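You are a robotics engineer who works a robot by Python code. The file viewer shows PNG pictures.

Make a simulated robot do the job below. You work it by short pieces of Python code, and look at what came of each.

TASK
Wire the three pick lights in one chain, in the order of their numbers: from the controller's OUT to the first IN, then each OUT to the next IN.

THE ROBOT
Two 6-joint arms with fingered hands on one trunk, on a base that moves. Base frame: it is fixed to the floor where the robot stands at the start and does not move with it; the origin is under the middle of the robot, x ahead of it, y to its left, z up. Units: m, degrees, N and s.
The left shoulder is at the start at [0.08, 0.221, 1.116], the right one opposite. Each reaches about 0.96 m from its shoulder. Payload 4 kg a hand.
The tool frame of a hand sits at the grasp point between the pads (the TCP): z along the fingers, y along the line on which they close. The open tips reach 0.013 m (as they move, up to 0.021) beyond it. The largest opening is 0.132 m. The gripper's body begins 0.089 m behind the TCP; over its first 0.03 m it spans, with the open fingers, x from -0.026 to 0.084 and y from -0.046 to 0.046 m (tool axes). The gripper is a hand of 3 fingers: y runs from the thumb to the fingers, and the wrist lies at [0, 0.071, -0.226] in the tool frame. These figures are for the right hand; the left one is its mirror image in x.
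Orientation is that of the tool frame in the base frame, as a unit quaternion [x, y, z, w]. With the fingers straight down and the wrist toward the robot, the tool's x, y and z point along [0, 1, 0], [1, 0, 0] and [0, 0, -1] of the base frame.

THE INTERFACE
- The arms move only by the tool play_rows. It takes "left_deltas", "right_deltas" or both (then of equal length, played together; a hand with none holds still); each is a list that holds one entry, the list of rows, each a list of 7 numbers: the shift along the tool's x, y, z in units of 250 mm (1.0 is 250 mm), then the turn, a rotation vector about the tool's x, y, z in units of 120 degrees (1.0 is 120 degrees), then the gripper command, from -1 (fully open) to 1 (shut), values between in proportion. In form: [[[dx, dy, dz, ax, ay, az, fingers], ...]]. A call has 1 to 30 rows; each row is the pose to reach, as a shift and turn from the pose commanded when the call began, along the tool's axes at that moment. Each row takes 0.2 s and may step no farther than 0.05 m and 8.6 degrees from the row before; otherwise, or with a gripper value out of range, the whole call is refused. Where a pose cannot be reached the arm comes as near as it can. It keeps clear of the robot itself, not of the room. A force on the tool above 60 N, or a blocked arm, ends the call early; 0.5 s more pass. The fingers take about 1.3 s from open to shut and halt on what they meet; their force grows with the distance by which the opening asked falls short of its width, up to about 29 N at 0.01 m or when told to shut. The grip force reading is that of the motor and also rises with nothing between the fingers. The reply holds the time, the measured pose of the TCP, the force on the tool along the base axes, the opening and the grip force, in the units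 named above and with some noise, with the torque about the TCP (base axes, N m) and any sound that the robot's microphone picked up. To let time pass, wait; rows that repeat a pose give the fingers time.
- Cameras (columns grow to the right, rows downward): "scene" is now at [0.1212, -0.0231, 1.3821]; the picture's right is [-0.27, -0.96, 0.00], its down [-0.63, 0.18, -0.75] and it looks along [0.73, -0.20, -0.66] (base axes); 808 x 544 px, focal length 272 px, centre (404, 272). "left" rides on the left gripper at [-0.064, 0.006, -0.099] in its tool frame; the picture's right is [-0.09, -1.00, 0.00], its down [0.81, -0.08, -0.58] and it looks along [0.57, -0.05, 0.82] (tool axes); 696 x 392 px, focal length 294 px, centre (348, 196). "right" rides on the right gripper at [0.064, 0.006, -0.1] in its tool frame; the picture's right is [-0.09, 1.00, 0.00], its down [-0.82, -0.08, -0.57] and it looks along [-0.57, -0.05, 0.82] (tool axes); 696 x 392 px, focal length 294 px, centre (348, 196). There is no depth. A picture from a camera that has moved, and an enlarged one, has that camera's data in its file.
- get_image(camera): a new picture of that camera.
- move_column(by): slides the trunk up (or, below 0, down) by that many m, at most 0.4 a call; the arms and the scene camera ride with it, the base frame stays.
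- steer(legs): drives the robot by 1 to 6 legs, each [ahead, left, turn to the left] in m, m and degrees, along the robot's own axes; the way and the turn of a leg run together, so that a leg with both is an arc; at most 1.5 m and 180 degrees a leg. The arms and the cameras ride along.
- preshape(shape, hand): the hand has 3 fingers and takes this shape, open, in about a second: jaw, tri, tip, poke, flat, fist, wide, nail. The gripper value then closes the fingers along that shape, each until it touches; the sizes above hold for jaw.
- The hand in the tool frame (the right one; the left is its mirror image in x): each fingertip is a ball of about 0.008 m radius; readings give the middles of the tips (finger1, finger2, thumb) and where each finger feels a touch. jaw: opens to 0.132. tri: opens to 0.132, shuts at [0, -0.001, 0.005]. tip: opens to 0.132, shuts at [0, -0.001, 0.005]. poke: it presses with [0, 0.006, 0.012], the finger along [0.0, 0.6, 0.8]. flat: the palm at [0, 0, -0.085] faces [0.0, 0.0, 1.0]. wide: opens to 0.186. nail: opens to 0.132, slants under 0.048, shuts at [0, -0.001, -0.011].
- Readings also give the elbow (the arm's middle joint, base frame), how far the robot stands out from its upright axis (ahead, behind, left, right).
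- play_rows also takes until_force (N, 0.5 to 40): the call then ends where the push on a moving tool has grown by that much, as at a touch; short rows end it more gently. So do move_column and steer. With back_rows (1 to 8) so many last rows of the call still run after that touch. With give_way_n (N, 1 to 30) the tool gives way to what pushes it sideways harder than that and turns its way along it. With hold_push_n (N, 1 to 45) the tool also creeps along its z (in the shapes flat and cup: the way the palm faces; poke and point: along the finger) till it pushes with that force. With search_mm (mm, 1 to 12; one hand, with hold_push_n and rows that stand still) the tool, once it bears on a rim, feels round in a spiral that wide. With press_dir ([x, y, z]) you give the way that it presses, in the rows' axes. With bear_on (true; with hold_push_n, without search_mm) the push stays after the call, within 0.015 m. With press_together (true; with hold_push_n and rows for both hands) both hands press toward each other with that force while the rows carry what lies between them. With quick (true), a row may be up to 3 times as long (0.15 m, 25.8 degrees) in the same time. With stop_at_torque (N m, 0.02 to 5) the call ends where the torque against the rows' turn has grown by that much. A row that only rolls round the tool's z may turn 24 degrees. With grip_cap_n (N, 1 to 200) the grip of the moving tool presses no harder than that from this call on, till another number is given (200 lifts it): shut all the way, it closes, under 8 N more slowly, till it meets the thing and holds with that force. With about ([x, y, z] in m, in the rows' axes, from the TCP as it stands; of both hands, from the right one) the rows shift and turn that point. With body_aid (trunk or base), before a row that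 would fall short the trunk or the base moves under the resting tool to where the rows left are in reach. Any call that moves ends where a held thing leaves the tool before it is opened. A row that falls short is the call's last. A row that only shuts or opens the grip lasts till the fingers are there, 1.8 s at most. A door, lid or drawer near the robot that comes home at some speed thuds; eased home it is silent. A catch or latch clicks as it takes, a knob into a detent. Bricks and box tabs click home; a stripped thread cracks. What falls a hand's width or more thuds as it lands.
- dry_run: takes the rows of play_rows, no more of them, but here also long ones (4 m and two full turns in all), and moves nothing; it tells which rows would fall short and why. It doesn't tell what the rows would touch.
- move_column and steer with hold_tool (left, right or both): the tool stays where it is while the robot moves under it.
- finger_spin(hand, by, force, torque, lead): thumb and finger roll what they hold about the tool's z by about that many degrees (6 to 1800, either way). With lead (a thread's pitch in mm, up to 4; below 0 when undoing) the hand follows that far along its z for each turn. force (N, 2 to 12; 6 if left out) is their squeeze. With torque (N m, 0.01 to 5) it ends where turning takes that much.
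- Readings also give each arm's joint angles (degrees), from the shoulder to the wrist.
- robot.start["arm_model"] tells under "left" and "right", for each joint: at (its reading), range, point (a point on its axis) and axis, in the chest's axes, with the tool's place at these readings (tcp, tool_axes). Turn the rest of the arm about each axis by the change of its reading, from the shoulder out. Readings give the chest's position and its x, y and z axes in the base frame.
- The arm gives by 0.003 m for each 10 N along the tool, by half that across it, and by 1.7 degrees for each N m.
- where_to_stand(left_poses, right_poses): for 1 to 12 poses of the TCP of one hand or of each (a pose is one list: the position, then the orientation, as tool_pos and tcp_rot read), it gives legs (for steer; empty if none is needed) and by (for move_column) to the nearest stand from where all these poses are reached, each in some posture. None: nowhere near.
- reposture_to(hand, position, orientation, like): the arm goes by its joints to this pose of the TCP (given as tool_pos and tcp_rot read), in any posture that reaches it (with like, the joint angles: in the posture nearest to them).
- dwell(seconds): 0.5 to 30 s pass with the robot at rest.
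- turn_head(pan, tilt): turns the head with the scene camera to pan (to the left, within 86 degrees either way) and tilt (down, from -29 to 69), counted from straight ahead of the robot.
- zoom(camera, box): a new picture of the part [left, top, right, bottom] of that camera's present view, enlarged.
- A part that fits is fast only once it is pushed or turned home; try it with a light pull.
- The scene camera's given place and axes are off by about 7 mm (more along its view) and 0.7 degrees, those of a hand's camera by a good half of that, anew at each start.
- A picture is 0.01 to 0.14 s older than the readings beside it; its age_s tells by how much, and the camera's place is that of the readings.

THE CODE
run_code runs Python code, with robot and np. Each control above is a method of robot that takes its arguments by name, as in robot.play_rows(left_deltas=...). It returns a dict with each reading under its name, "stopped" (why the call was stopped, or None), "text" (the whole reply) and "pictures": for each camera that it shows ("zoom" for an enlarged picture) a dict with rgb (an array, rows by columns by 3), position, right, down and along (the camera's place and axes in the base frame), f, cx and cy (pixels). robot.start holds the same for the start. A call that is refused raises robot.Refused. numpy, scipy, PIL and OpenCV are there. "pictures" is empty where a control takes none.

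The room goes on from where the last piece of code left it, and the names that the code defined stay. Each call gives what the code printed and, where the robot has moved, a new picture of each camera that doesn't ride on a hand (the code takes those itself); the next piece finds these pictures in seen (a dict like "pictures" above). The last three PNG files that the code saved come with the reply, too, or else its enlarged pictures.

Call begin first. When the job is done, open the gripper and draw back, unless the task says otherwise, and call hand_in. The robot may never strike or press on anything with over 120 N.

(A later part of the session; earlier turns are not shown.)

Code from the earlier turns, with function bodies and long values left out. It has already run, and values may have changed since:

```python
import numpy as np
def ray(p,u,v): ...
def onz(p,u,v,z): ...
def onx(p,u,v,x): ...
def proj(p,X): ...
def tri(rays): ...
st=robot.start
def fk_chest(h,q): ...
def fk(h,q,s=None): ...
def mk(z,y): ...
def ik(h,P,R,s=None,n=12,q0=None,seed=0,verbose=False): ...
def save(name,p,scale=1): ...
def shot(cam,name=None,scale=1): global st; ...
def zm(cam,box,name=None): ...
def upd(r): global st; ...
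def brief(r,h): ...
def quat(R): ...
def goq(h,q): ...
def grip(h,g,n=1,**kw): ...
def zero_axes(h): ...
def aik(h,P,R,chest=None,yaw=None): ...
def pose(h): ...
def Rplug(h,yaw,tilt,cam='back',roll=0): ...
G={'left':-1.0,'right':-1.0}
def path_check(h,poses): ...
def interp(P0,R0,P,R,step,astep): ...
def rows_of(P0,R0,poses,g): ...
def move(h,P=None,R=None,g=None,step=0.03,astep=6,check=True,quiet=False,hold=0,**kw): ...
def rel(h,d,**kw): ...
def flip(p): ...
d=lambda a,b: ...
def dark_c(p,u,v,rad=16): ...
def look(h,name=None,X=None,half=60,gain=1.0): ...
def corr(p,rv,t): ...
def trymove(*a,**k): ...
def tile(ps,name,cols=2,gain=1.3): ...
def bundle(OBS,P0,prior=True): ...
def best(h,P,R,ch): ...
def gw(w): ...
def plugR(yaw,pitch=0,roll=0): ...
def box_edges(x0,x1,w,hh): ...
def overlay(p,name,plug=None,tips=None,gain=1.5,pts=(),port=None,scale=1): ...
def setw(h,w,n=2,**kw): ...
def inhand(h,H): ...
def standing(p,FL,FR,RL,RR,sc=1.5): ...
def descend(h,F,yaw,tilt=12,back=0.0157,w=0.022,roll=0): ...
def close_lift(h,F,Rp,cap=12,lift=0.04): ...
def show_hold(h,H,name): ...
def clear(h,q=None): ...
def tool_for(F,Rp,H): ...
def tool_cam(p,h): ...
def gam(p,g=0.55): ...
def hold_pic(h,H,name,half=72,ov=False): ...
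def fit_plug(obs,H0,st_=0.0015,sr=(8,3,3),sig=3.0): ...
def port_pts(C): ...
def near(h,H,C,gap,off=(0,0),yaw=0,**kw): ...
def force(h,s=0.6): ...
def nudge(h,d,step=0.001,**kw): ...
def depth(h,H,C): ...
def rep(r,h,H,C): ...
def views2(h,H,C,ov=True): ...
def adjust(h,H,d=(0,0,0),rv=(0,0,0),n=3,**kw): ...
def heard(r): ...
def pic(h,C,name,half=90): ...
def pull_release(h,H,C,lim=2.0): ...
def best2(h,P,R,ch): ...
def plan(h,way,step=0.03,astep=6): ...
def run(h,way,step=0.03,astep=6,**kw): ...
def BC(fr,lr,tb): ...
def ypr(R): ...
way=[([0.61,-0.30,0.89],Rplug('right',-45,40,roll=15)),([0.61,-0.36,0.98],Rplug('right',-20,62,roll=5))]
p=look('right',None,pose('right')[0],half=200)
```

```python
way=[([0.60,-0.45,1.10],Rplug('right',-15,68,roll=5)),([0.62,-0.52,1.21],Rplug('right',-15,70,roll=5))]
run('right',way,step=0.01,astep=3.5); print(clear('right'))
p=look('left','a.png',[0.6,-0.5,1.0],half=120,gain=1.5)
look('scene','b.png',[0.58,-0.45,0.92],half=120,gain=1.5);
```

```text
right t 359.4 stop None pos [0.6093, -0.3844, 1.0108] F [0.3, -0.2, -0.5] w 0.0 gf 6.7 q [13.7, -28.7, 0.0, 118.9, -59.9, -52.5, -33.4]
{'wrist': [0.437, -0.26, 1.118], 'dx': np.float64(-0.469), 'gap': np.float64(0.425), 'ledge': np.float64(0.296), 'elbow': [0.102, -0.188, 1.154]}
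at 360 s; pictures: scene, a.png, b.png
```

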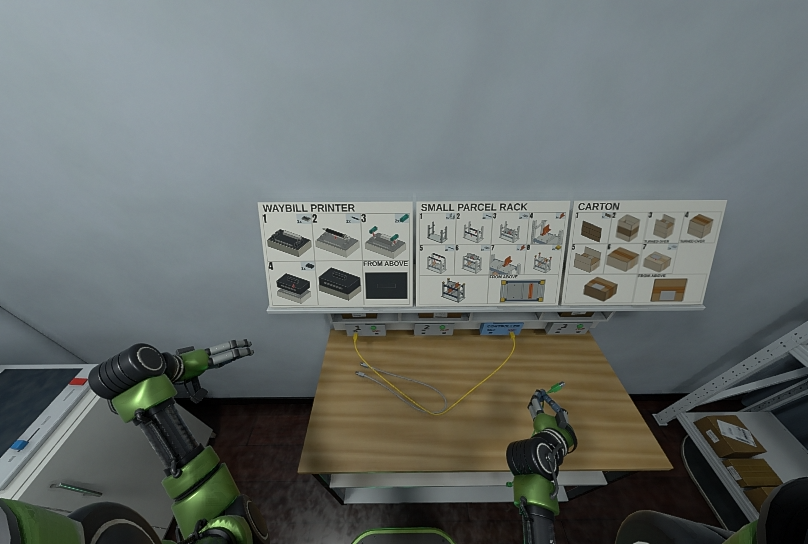

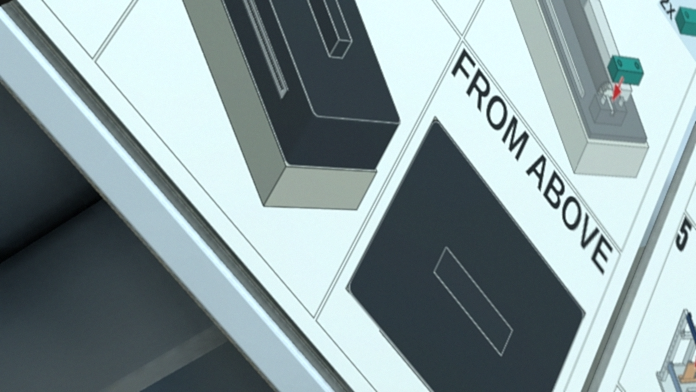

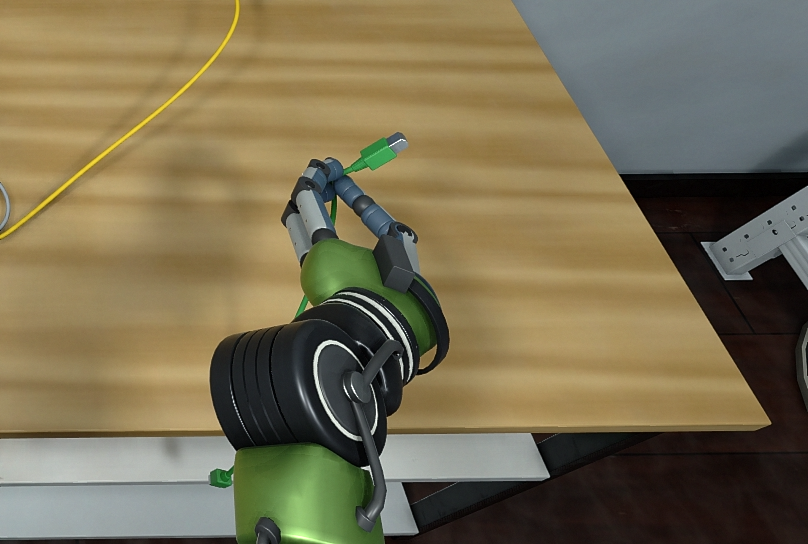

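```python
print(st['text'])
```

```text
clock: 359.4
left_tool_pos: [0.6607, 0.4215, 1.1432]
left_tcp_rot: [0.869, 0.13, 0.314, 0.359]
left_wrist_force: [-0.8, 0.1, 0.5]
left_ft_torque: [0.02, -0.02, -0.02]
left_gripper_width: 0.0205
left_finger_force: 0.0
left_shape: jaw
left_fingertips: [[-0.0126, 0.0178, 0.0047], [0.0119, 0.0174, 0.0049], [-0.0001, -0.0189, 0.004]]
left_joint angles: [42.5, 9.2, 0.0, 118.7, 18.7, -103.6, -98.0]
left_elbow: [0.3016, 0.2896, 1.1408]
right_tool_pos: [0.6093, -0.3844, 1.0108]
right_tcp_rot: [0.161, 0.835, -0.05, 0.524]
right_wrist_force: [0.3, -0.2, -0.5]
right_ft_torque: [-0.02, -0.01, 0.03]
right_gripper_width: 0.0
right_finger_force: 6.7
right_shape: jaw
right_fingertips: [[0.0117, 0.0036, 0.0061], [-0.0117, 0.0049, 0.0062], [-0.0001, -0.0081, 0.0054]]
right_joint angles: [13.7, -28.7, 0.0, 118.9, -59.9, -52.5, -33.4]
right_elbow: [0.101, -0.1882, 1.1551]
right hand out of reach, approached as far as the arm can: row 5 (row 5: the arm would meet the robot's body; short by 0.007 m and 0.0 degrees)
right joints allow a turn about the tool's z of: [0.0, 0.0]
trunk travel left (down, up): [-0.754, 0.086]
robot x, y, heading: [0.1604, -0.0014, 1.5]
stands out: [0.537, 0.29, 0.541, 0.437]
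chest position: [0.1623, 0.0009, 1.5017]
chest axes: [[0.9997, 0.0262, -0.0011], [-0.0263, 0.9997, -0.0005], [0.001, 0.0006, 1.0]]
head pan, tilt: [-0.1, 42.1]
at 360 s; pictures: none, as the robot has not moved
```

```python
def brief(r,h):
    print(h,'t',r.get('clock'),'stop',r['stopped'],'pos',r[h+'_tool_pos'],'F',r[h+'_wrist_force'],'w',r[h+'_gripper_width'],'gf',r[h+'_finger_force'],'q',r[h+'_joint angles'],[l for l in r['text'].split('\n') if 'reach' in l or 'heard' in l or 'left the' in l])
def dry(h,way):
    P0,R0=pose(h); ps=[(np.array(P,float),R) for P,R in way]
    r=robot.dry_run(**{h+'_deltas':[rows_of(P0,R0,ps,G[h])]}); print('dry:',r['text'][:400])
way=[([0.645,-0.46,1.06],Rplug('right',-15,63,roll=10)),([0.66,-0.56,1.15],Rplug('right',-15,66,roll=10)),([0.67,-0.60,1.22],Rplug('right',-15,68,roll=10))]
dry('right',way); print(path_check('right',plan('right',way)))
run('right',way,step=0.01,astep=3.5); print(clear('right'))
look('scene','b.png',[0.6,-0.55,0.95],half=120,gain=1.5);
```

```text
dry: right hand would fall short: row 1, 2, 3 (row 1: the arm would meet the robot's body; short by 0.097 m and 6.0 degrees; another posture of the arm reaches the last pose; with body_aid the robot looks for a place from which the rows are in reach)
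right fingertips at the last pose, as now bent (base frame): [[0.671, -0.595, 1.207], [0.679, -0.6, 1.229], [0.671, -0.609, 1.216]]
(23.6, 9.0, array([ 50.6,   5. ,   0. , 123.4,  -5.7, -61.8, -91.6]))
right t 361.0 stop None pos [0.6095, -0.3846, 1.0107] F [-0.7, -1.1, 0.0] w 0.0 gf 7.4 q [13.7, -28.6, 0.0, 118.8, -59.9, -52.4, -33.3] ["right hand out of reach, approached as far as the arm can: row 1 (row 1: the arm would meet the robot's body; short by 0.009 m and 0.0 degrees)"]
{'wrist': [0.437, -0.26, 1.118], 'dx': np.float64(-0.469), 'gap': np.float64(0.425), 'ledge': np.float64(0.295), 'elbow': [0.103, -0.188, 1.154]}
at 361 s; pictures: scene, b.png
```

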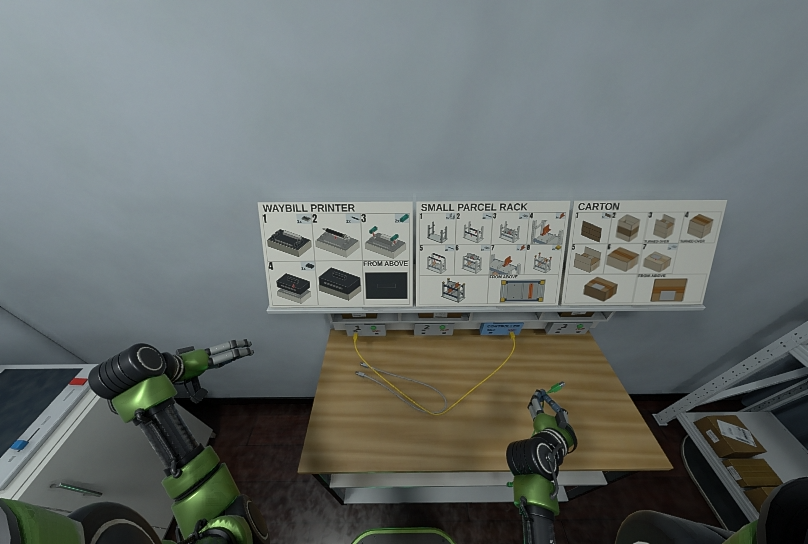

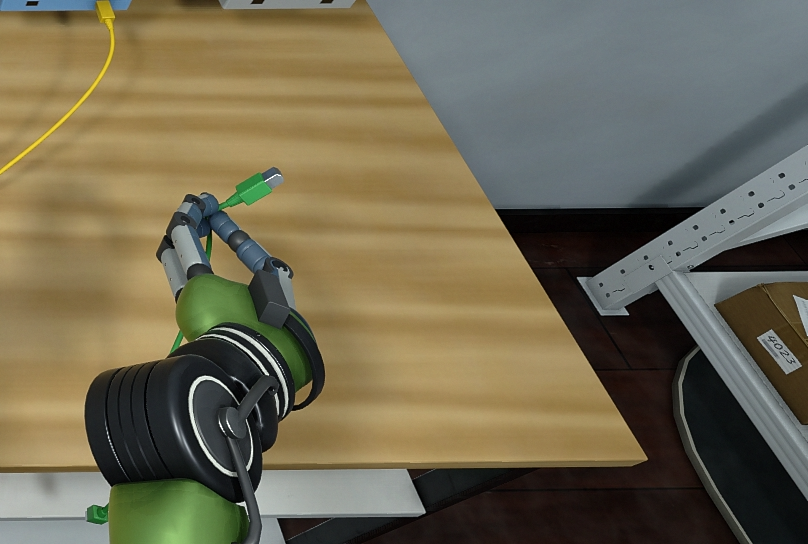

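```python
def dry(h,way,quiet=False):
    P0,R0=pose(h); ps=plan(h,way,0.04,8)
    if len(ps)>30: ps=[ps[int(i)] for i in np.linspace(0,len(ps)-1,30)]
    r=robot.dry_run(**{h+'_deltas':[rows_of(P0,R0,ps,G[h])]}); ok='fall short' not in r['text']
    if not ok or not quiet: print('dry:',r['text'][:260])
    return ok
way=[([0.69,-0.385,1.03],Rplug('right',-18,60,roll=8)),([0.70,-0.44,1.11],Rplug('right',-18,60,roll=10)),([0.69,-0.56,1.21],Rplug('right',-18,64,roll=10))]
print(path_check('right',plan('right',way)))
if dry('right',way):
    run('right',way,step=0.01,astep=3.5); print(clear('right'))
    look('scene','b.png',[0.6,-0.5,0.95],half=130,gain=1.5);
```

```text
(21.0, 5.100000000000001, array([ 41.9,   4. ,   0. , 125.5, -17.1, -67.7, -84.7]))
dry: every row is in reach
right fingertips at the last pose, as now bent (base frame): [[0.691, -0.555, 1.197], [0.7, -0.561, 1.218], [0.691, -0.569, 1.206]]
right t 369.9 stop None pos [0.6894, -0.5608, 1.2092] F [0.1, -0.1, 0.0] w 0.0 gf 6.7 q [42.2, 4.0, 0.0, 126.0, -16.7, -68.5, -84.9] []
{'wrist': [0.51, -0.449, 1.321], 'dx': np.float64(-0.401), 'gap': np.float64(0.336), 'ledge': np.float64(0.227), 'elbow': [0.293, -0.262, 1.13]}
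at 371 s; pictures: scene, b.png
```

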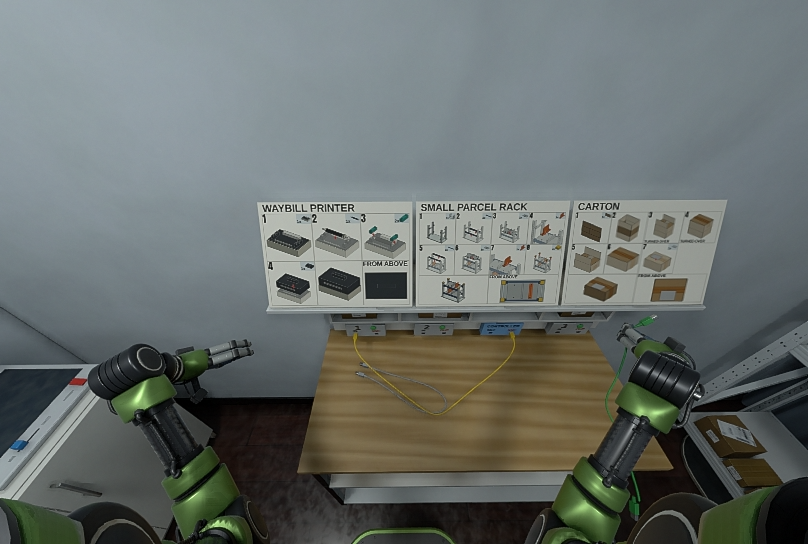

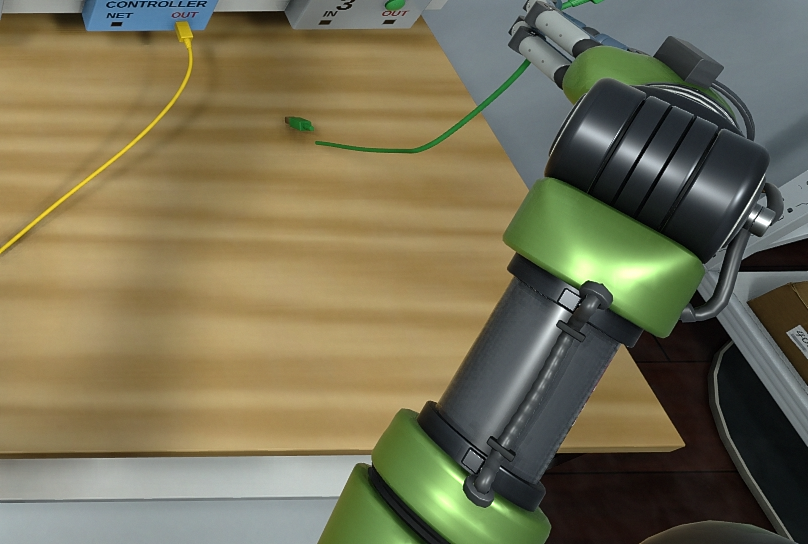

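```python
r=upd(robot.dwell(seconds=10)); print(heard(r))
look('scene','b.png',[0.66,-0.55,0.95],half=100,gain=1.5)
p=look('right',None); overlay(p,'a.png',None,None,scale=1.5)
```

```text
[]
at 386 s; pictures: scene, b.png, a.png
```

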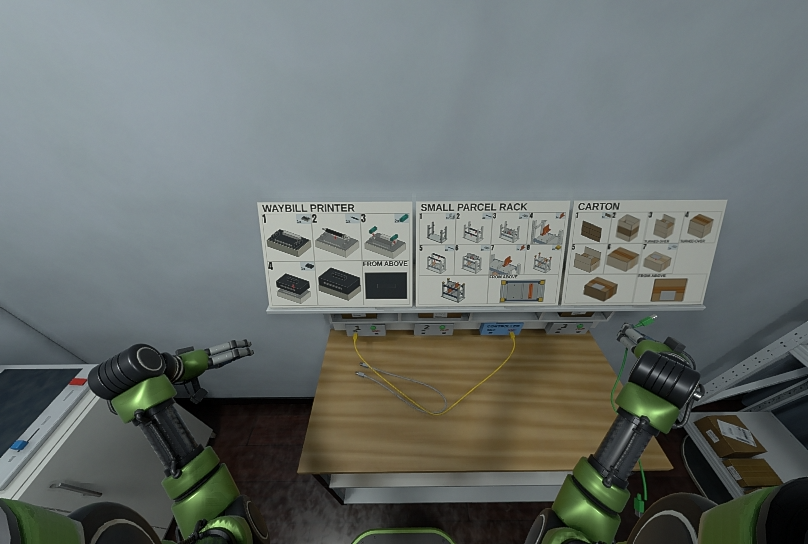

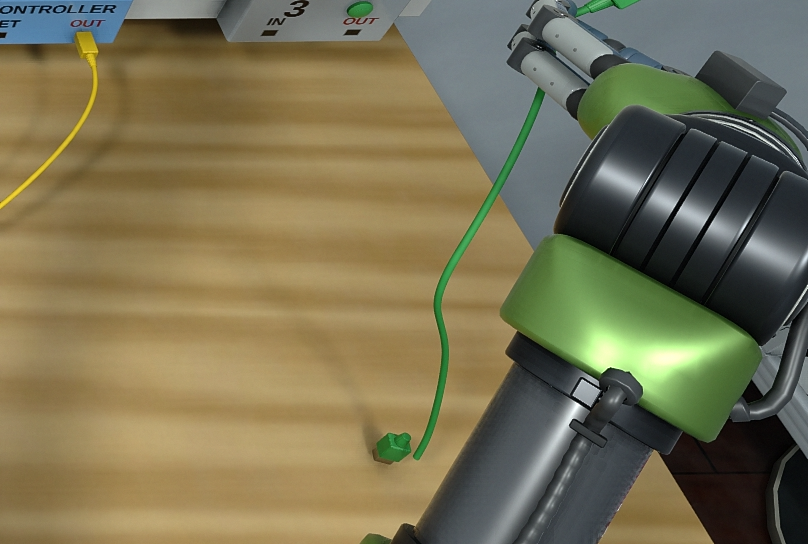

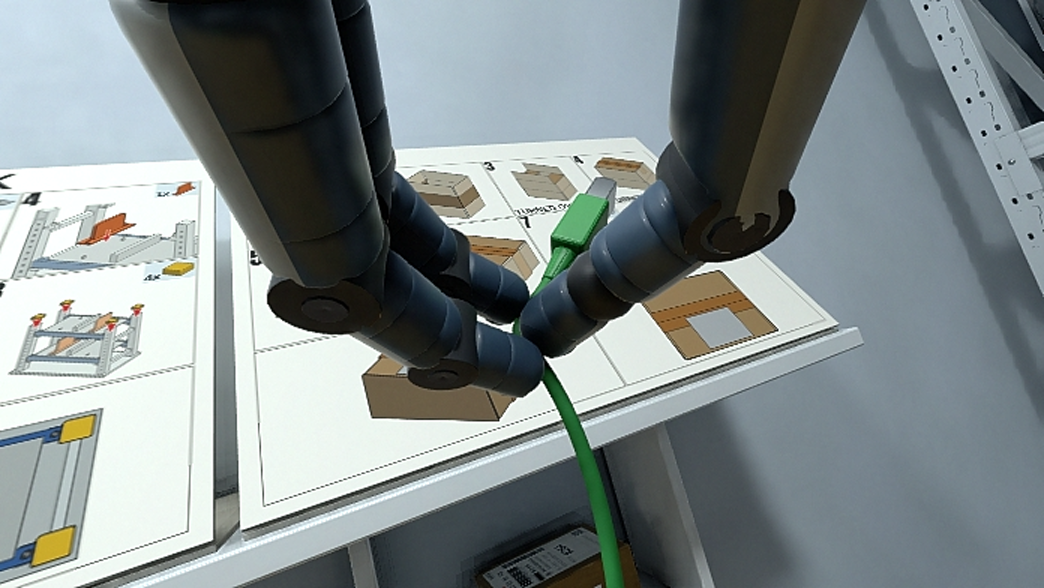

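```python
r=nudge('right',[0.0,0,-0.03],step=0.002); r=upd(robot.dwell(seconds=4)); print(heard(r))
look('scene','a.png',[0.66,-0.55,0.88],half=90,gain=1.5)
r=nudge('right',[0.0,0,-0.025],step=0.002); r=upd(robot.dwell(seconds=3)); print(heard(r)); brief(r,'right')
Sg=look('scene','b.png',[0.66,-0.55,0.88],half=90,gain=1.5)
```

```text
[]
[]
right t 402.3 stop None pos [0.6886, -0.5596, 1.1527] F [-0.7, -0.1, -0.2] w 0.0 gf 6.7 q [42.1, -0.3, 0.0, 120.6, -18.1, -59.1, -81.6] []
at 402 s; pictures: scene, a.png, b.png
```

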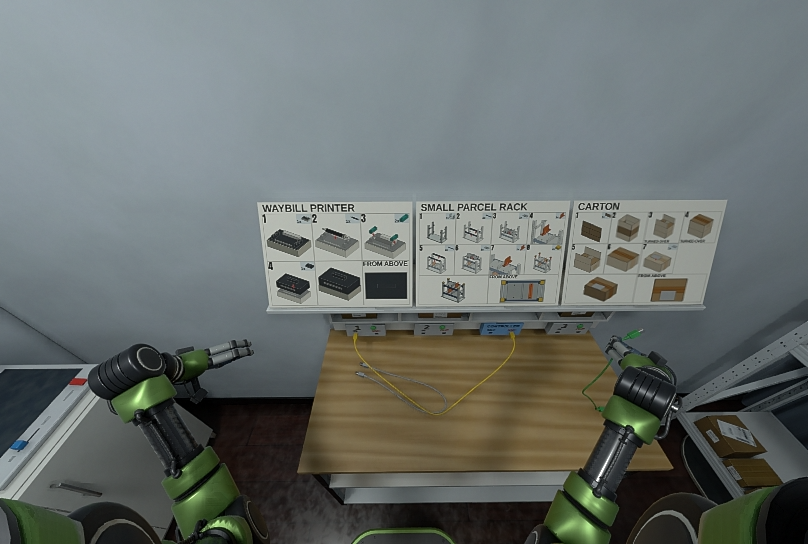

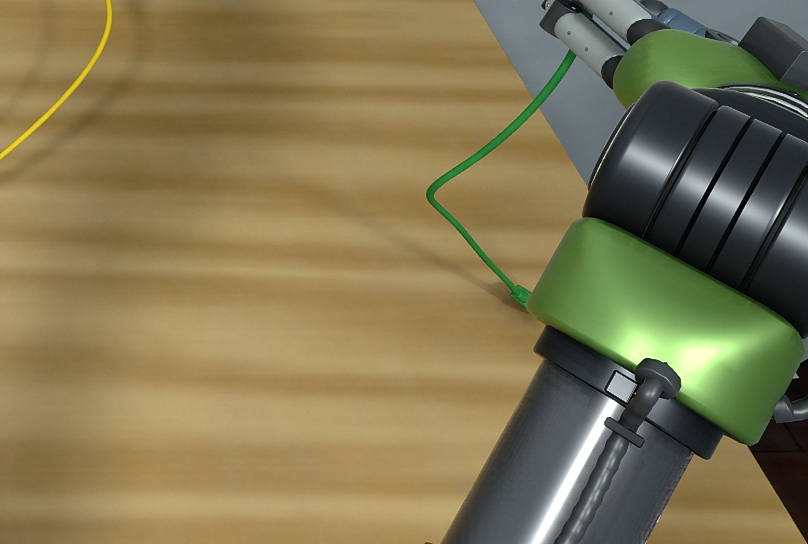

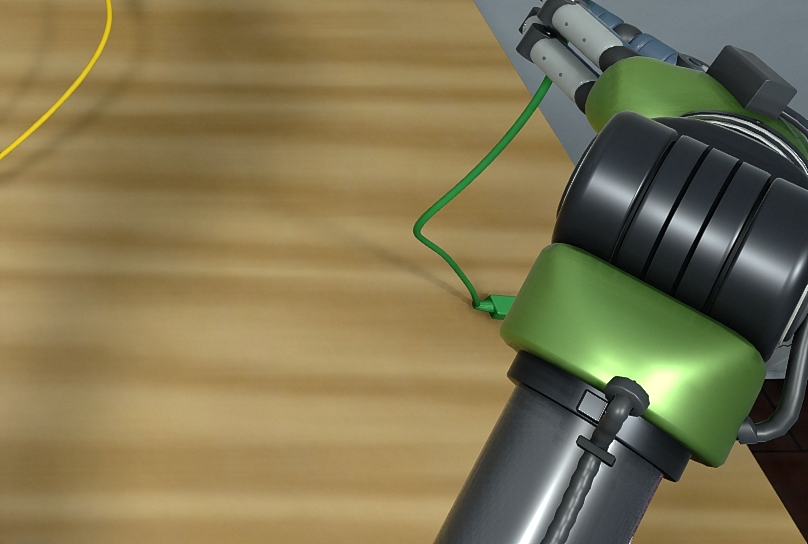

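```python
way=[([0.71,-0.55,1.02],Rplug('right',-15,45,roll=5)),([0.725,-0.55,0.90],Rplug('right',-10,25,roll=0))]
if dry('right',way,True):
    run('right',way,step=0.01,astep=3)
    Sg=look('scene','b.png',[0.68,-0.52,0.82],half=70,gain=1.5)
    p=look('right',None); overlay(p,'a.png',None,None,scale=1.5)
```

```text
right t 408.1 stop None pos [0.7251, -0.5504, 0.902] F [-0.7, 0.5, -0.7] w 0.0 gf 7.0 q [33.3, 13.2, 0.0, 76.8, -34.0, -57.1, -92.5] []
at 408 s; pictures: scene, b.png, a.png
```

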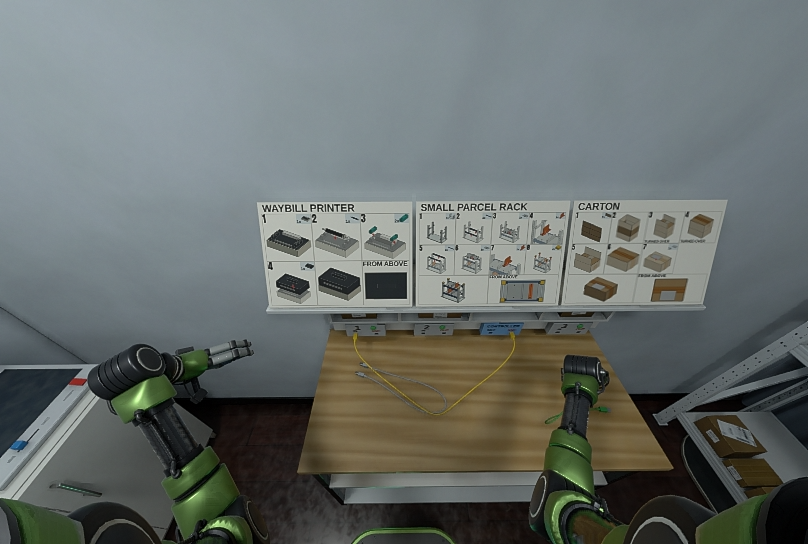

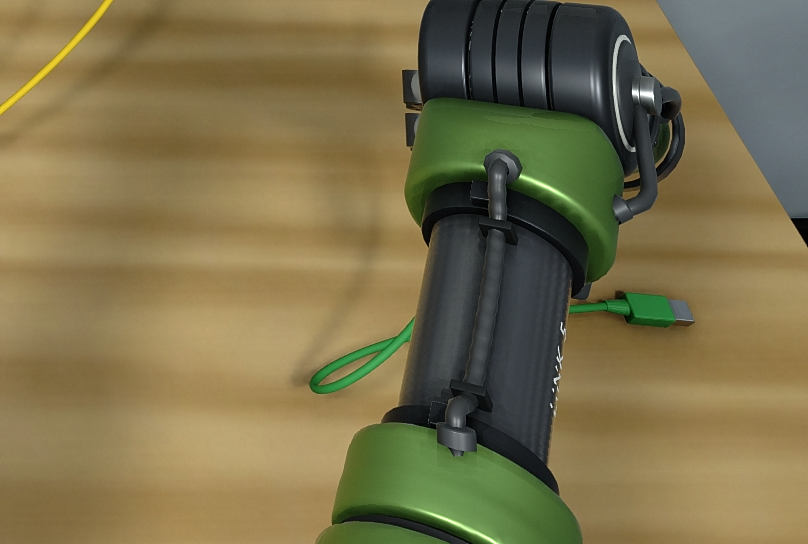

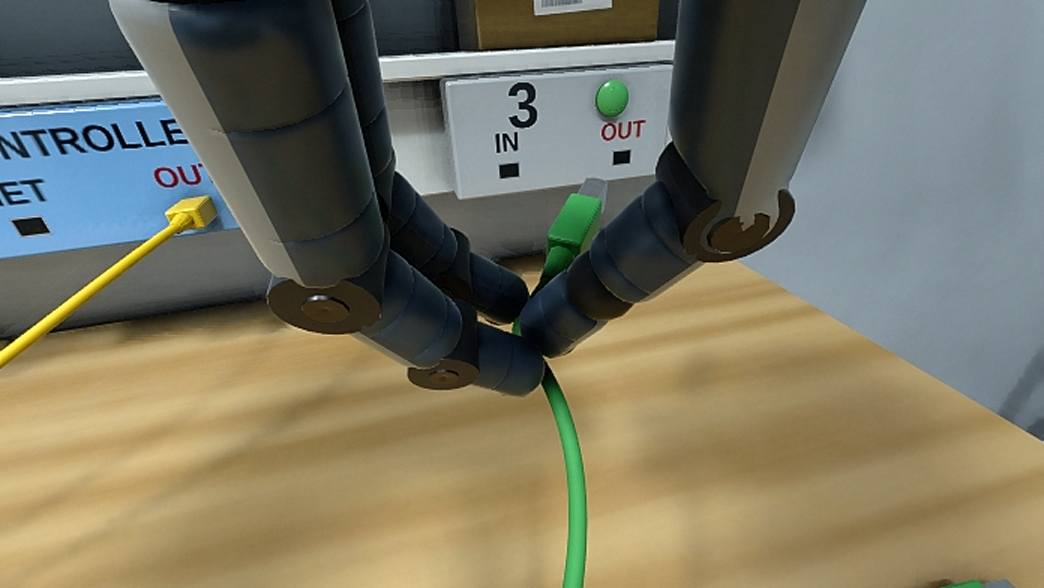

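```python
way=[([0.745,-0.555,0.84],Rplug('right',-8,20,roll=0)),([0.75,-0.555,0.812],Rplug('right',-8,18,roll=0))]
if dry('right',way,True):
    run('right',way,step=0.008,astep=3)
    r=nudge('right',[0,0,-0.016],step=0.002,until_force=2); brief(r,'right')
    p=look('right',None); overlay(p,'a.png',None,None,scale=1.5)
    setw('right',0.02); nudge('right',[0,0,0.05],step=0.008)
    g2=look('right',None); overlay(g2,'b.png',None,None,scale=2)
```

```text
right t 411.1 stop None pos [0.7507, -0.5546, 0.81] F [0.3, 0.5, -0.3] w 0.0 gf 7.1 q [31.4, 27.5, 0.0, 41.3, -44.7, -46.3, -80.0] []
right t 413.2 stop stopped in row 8 (right hand): the force on the tool changed by as much as was asked; the commanded pose now lies on the row's line, as far along as the tool got pos [0.7508, -0.5556, 0.7989] F [0.6, 0.3, 2.2] w 0.0 gf 7.1 q [31.4, 29.9, 0.0, 34.9, -47.5, -43.7, -76.0] []
at 417 s; pictures: scene, a.png, b.png
```

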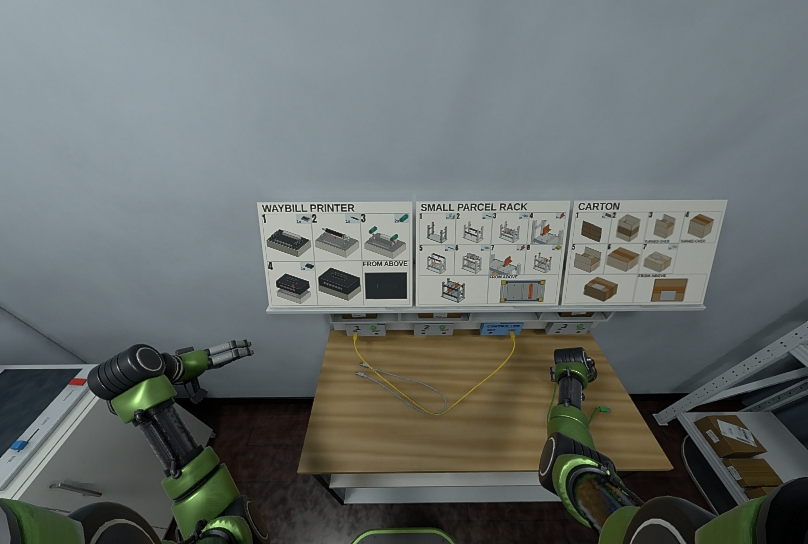

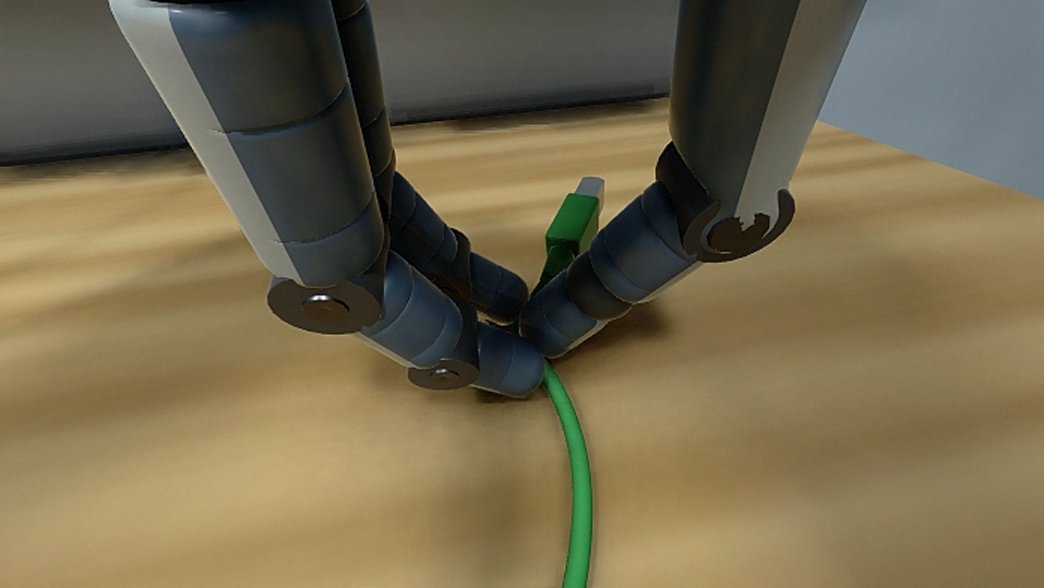

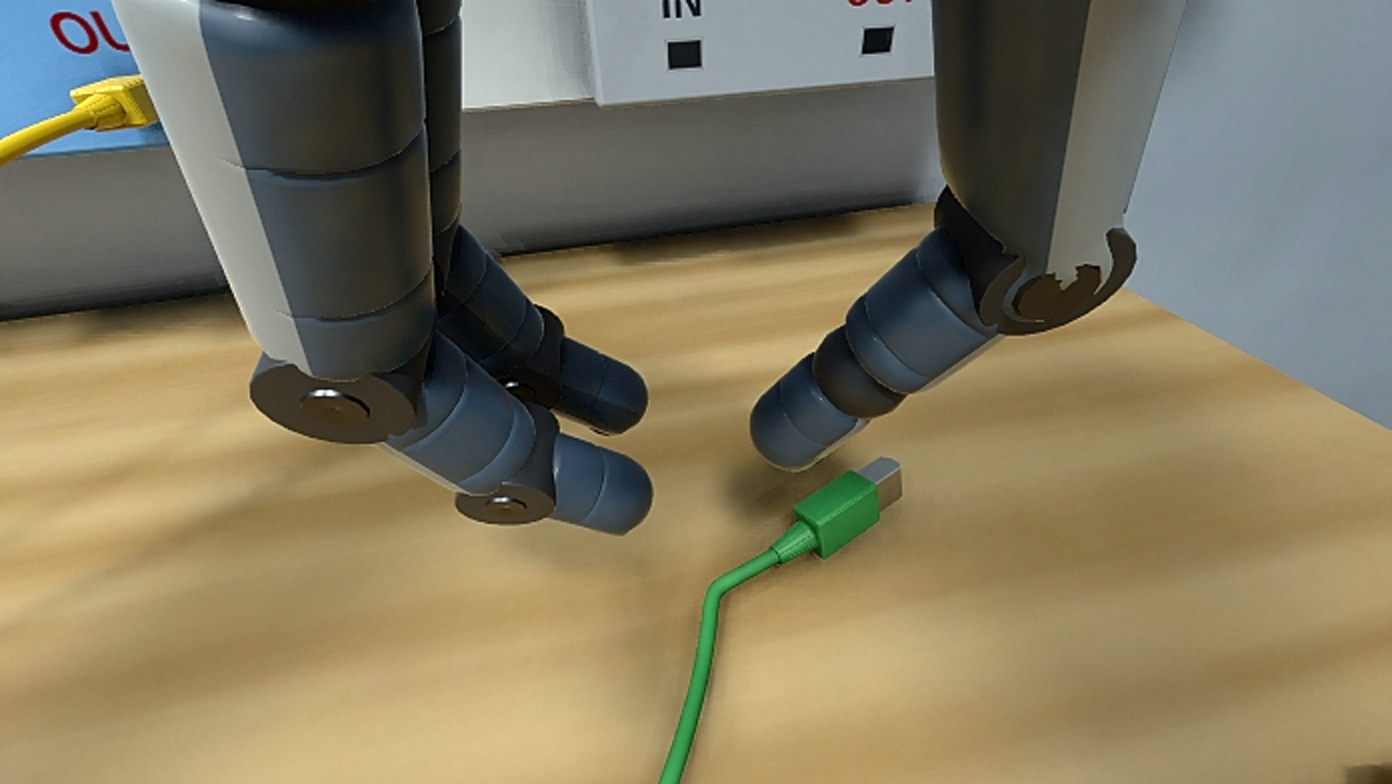

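```python
way=[([0.70,-0.60,0.90],Rplug('right',-30,15)),([0.67,-0.66,0.86],Rplug('right',-70,12,roll=10))]
if dry('right',way,True):
    run('right',way,step=0.02)
    g3=look('right',None); overlay(g3,'a.png',None,None,scale=2)
way=[([0.62,-0.72,1.0],Rplug('right',-30,25,roll=30))]
if dry('right',way,True):
    run('right',way,step=0.02)
Sg=look('scene','b.png',[0.68,-0.25,0.80],half=160,gain=1.4)
```

```text
right t 420.6 stop None pos [0.6688, -0.6614, 0.8588] F [-0.5, -0.5, 0.0] w 0.0189 gf 0.0 q [43.1, 40.1, 0.0, 30.5, -31.6, -78.7, -47.9] []
right t 423.1 stop None pos [0.6226, -0.7192, 1.0003] F [-0.1, 0.2, -0.5] w 0.0189 gf 0.0 q [62.2, 28.9, 0.0, 71.5, -1.2, -77.7, -106.4] []
at 423 s; pictures: scene, a.png, b.png
```

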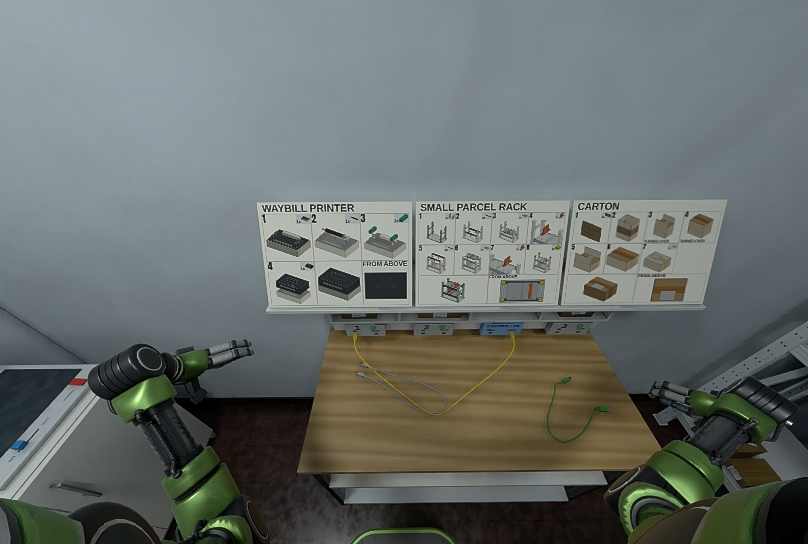

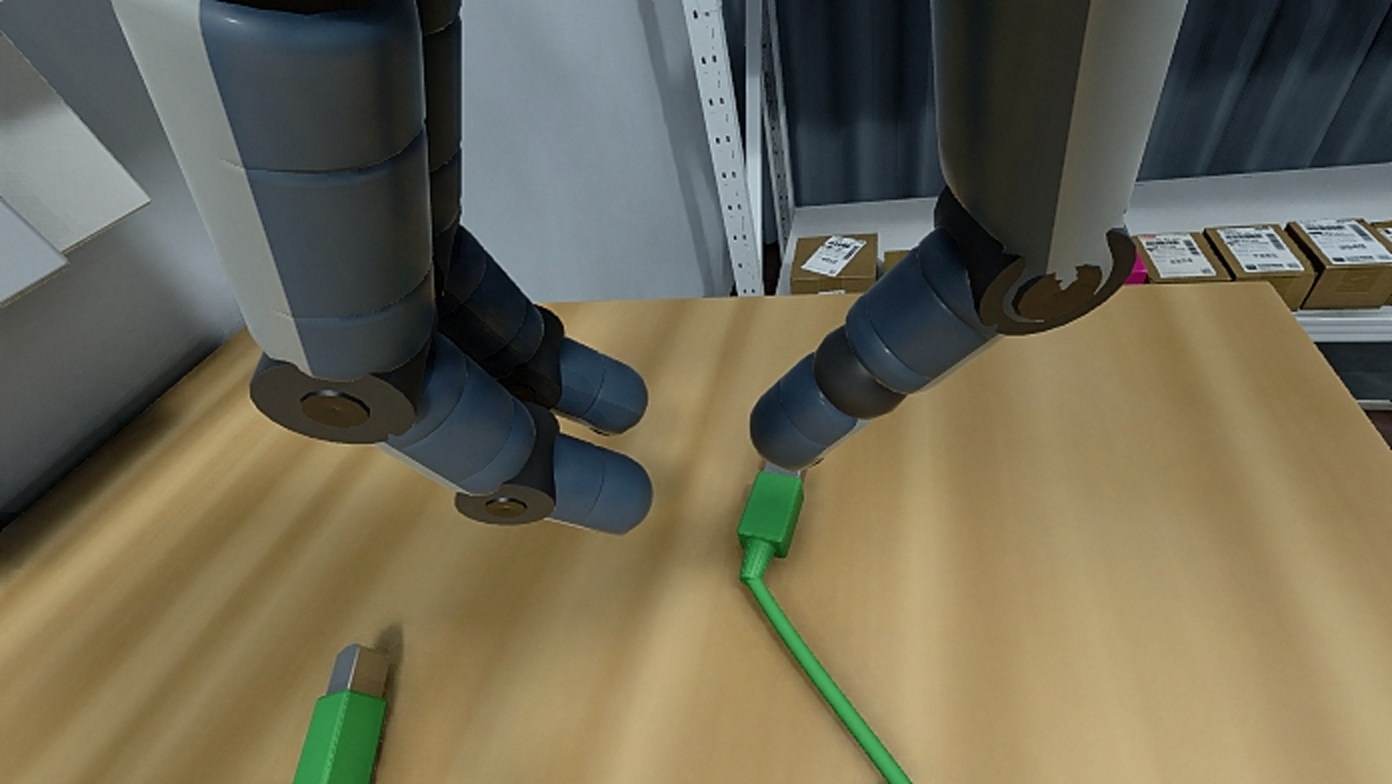

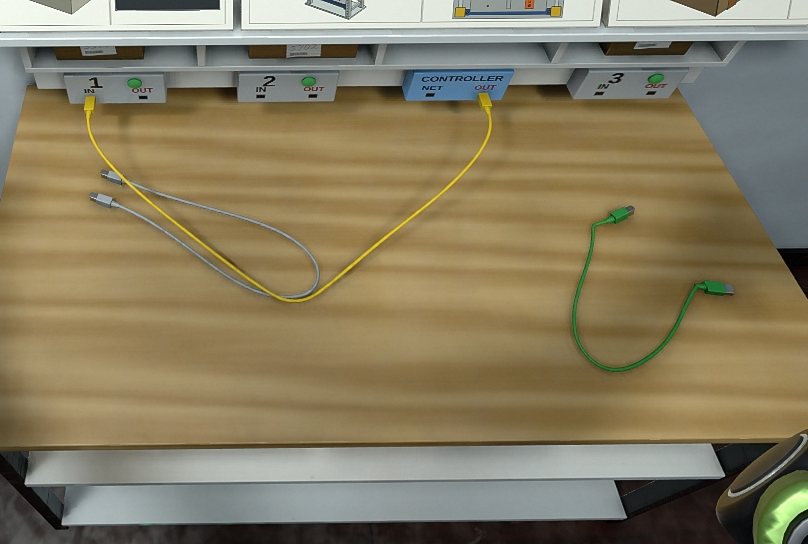

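```python
G1=fit_plug([(g2,2,[('bFRT',877,484),('bFLT',851,471),('bRLT',795,510),('bRRT',818,526),('bRRB',823,556),('CR',900,464),('CL',880,458),('CRB',901,494),('boot',777,555)])],(np.array([0.775,-0.60,0.7895]),plugR(-55,0,0)),st_=0.01,sr=(15,5,20))
print(G1[0],ypr(G1[1]))
r=upd(robot.steer(legs=[[0.0,-0.17,0]])); r=upd(robot.move_column(by=-0.04)); print(r['robot x, y, heading'],r['chest position'])
y1=ypr(G1[1])[0]; G['right']=gw(0.03)
way=[(G1[0]-G1[1][:,0]*0.015+[0,0,0.10],Rplug('right',y1+10,15,roll=8)),(G1[0]-G1[1][:,0]*0.015+[0,0,0.045],Rplug('right',y1,12))]
if dry('right',way,True):
    run('right',way,step=0.02)
    p1=look('right',None,G1[0]-G1[1][:,0]*0.01,half=120); overlay(gam(p1,0.7),'a.png',G1,None,scale=2,gain=1.2)
```

```text
shift mm [ 7.5 -6.   1.3] rot [-10.   -5.3 -14.3] res px [-1.6  0.7 -0.2 -1.6  0.6 -2.9  0.8 -1.   0.9  2.2 -0.2  2.9 -0.7 -2.7
  0.1  1.4 -0.   1. ]
[ 0.7744 -0.6096  0.7908] (np.float64(-68.8), np.float64(6.5), np.float64(-9.3))
[0.1636, -0.1702, 1.4] [0.1665, -0.1718, 1.4619]
right t 431.4 stop None pos [0.7691, -0.5959, 0.8347] F [-0.3, -0.8, -0.7] w 0.0289 gf 0.0 q [15.0, 39.9, 0.0, 32.1, -30.2, -100.4, -28.3] []
at 431 s; pictures: scene, a.png
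```

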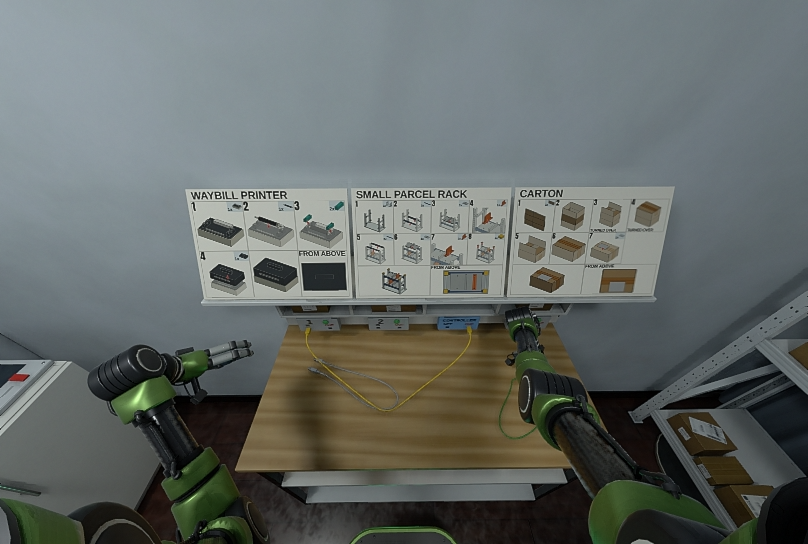

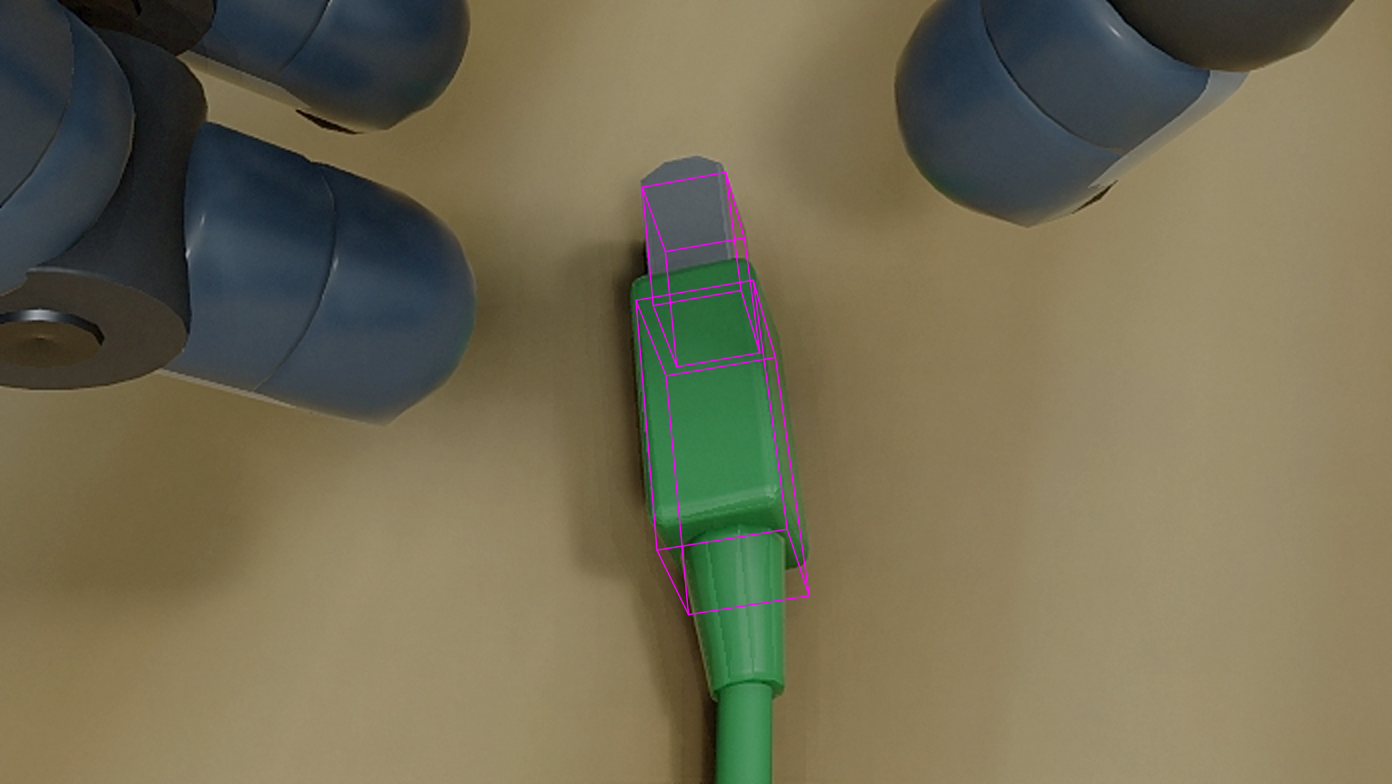

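```python
o2=(g2,2,[('bFRT',877,484),('bFLT',851,471),('bRLT',795,510),('bRRT',818,526),('bRRB',823,556),('CR',900,464),('CL',880,458),('CRB',901,494),('boot',777,555)])
o1=(p1,2,[('CL',641,179),('CR',724,165),('TL',672,158),('TR',700,156),('bFLT',634,279),('bFRT',745,260),('bRLT',660,522),('bRRT',778,494),('bRRB',806,566),('boot',747,688)])
G1=fit_plug([o1],G1,st_=0.003,sr=(10,3,10)); print(G1[0],ypr(G1[1]))
y1,pt1,rl1=ypr(G1[1])
print(clear('right'))
r=upd(robot.move_column(by=-0.03,hold_tool='right'))
descend('right',G1[0],y1,tilt=12+max(0,pt1)*0.7,back=0.0157); print(clear('right'))
p2=look('right',None,G1[0]-G1[1][:,0]*0.01,half=110); overlay(gam(p2,0.7),'a.png',G1,None,scale=1.5,gain=1.2)
```

```text
shift mm [ 1.7 -0.4  1.7] rot [-2.1  0.5 -0.3] res px [ 1.3  1.4  1.7 -0.9 -5.3  3.1 -0.3 -1.4  4.5  0.7  1.3 -0.7 -2.8 -4.9
 -1.4  2.5 -1.7 -3.8  2.6  4.3]
[ 0.7748 -0.611   0.7927] (np.float64(-69.2), np.float64(6.0), np.float64(-11.4))
{'wrist': [0.817, -0.526, 1.057], 'dx': np.float64(-0.096), 'gap': np.float64(0.054), 'ledge': np.float64(0.021), 'elbow': [0.512, -0.453, 1.199]}
right t 437.7 stop stopped in row 10 (right hand): the force on the tool changed by as much as was asked; the commanded pose now lies on the row's line, as far along as the tool got pos [0.7682, -0.5968, 0.7976] F [-0.9, 0.8, 0.1] w 0.0227 gf 0.1 q [13.8, 38.4, 0.0, 32.8, -32.5, -99.3, -24.1] []
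[[0.0152, 0.0181, 0.0146], None, None]
{'wrist': [0.811, -0.513, 1.015], 'dx': np.float64(-0.101), 'gap': np.float64(0.062), 'ledge': np.float64(0.063), 'elbow': [0.507, -0.447, 1.162]}
at 438 s; pictures: scene, a.png
```

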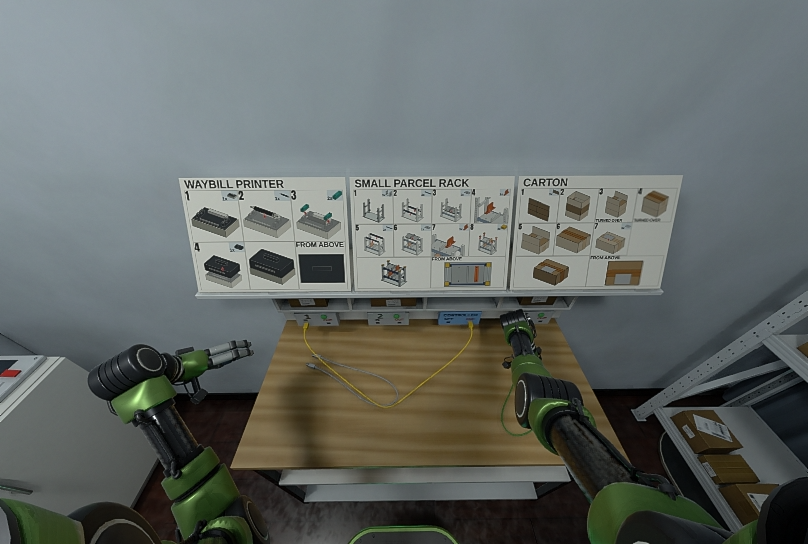

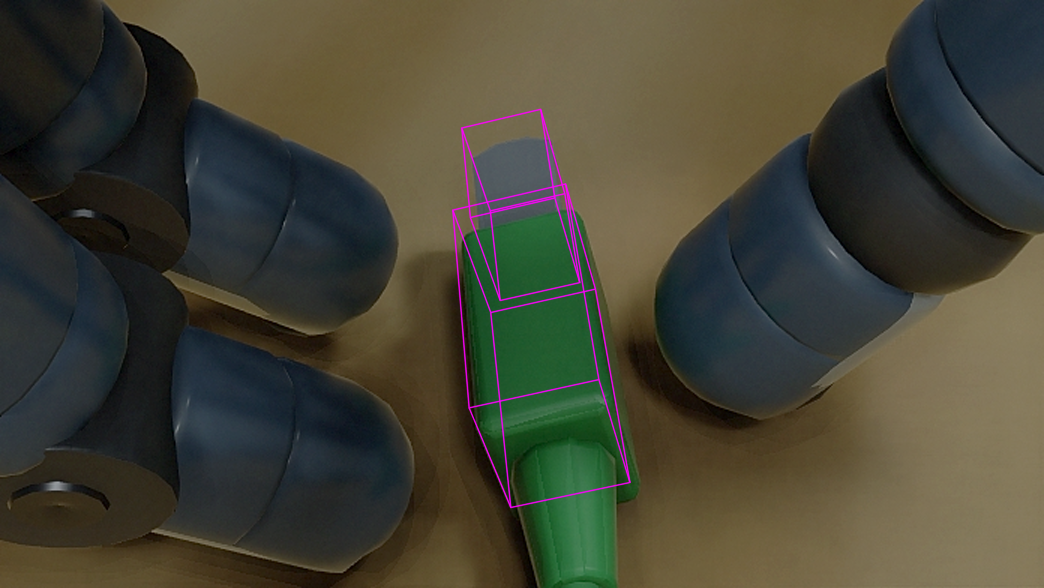

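```python
def path_check(h,poses):
    q=np.array(st[h+'_joint angles']); worst=999; jump=0; led=9; gap=9
    for P,R in poses:
        s=aik(h,P,R)
        if not s: return -999,999,q
        mg,qq=min(s,key=lambda t:np.abs(t[1]-q).sum())
        jump=max(jump,np.abs(qq-q).max()); q=qq; worst=min(worst,mg)
        c=clear(h,q)
        if -0.95<c['wrist'][1]<0.5: led=min(led,c['ledge']); gap=min(gap,c['gap'])
    if led<0.012 or gap<0.008: raise RuntimeError(f'wrist too near: ledge {led} face {gap}')
    return float(worst),float(jump),q
nudge('right',-G1[1][:,0]*0.001+[0,0,0.0005])
HG=close_lift('right',G1[0]-G1[1][:,0]*0.001-[0,0,0.001],G1[1],lift=0.015)
way=[([0.72,-0.56,0.85],Rplug('right',-40,20,roll=10))]
if dry('right',way,True): run('right',way,step=0.012,astep=4)
qG=hold_pic('right',HG,'a.png',half=85,ov=True)
```

```text
right t 439.8 stop None pos [0.7693, -0.5966, 0.7976] F [0.4, 0.0, 0.3] w 0.0095 gf 11.7 q [13.7, 38.3, 0.0, 33.1, -32.6, -99.4, -24.2] []
[[0.0122, 0.011, 0.0045], [-0.012, 0.0117, 0.0049], [0.0, -0.0115, 0.0034]] [[0.0103, 0.0061, 0.0037], [-0.0119, 0.0076, 0.0048], [0.0, -0.0068, 0.0043]]
right t 440.7 stop None pos [0.7694, -0.5973, 0.8146] F [0.3, -0.1, 0.2] w 0.0096 gf 12.2 q [13.7, 35.9, 0.0, 40.3, -33.1, -103.4, -26.8] []
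[[0.0107, 0.0071, 0.003], [-0.0115, 0.0067, 0.0049], [0.0006, -0.0057, 0.0042]]
right t 442.8 stop None pos [0.7195, -0.558, 0.8504] F [0.1, -0.4, -0.1] w 0.0096 gf 12.7 q [13.9, 9.1, 0.0, 88.0, -34.9, -95.8, -57.7] []
at 443 s; pictures: scene, a.png
```

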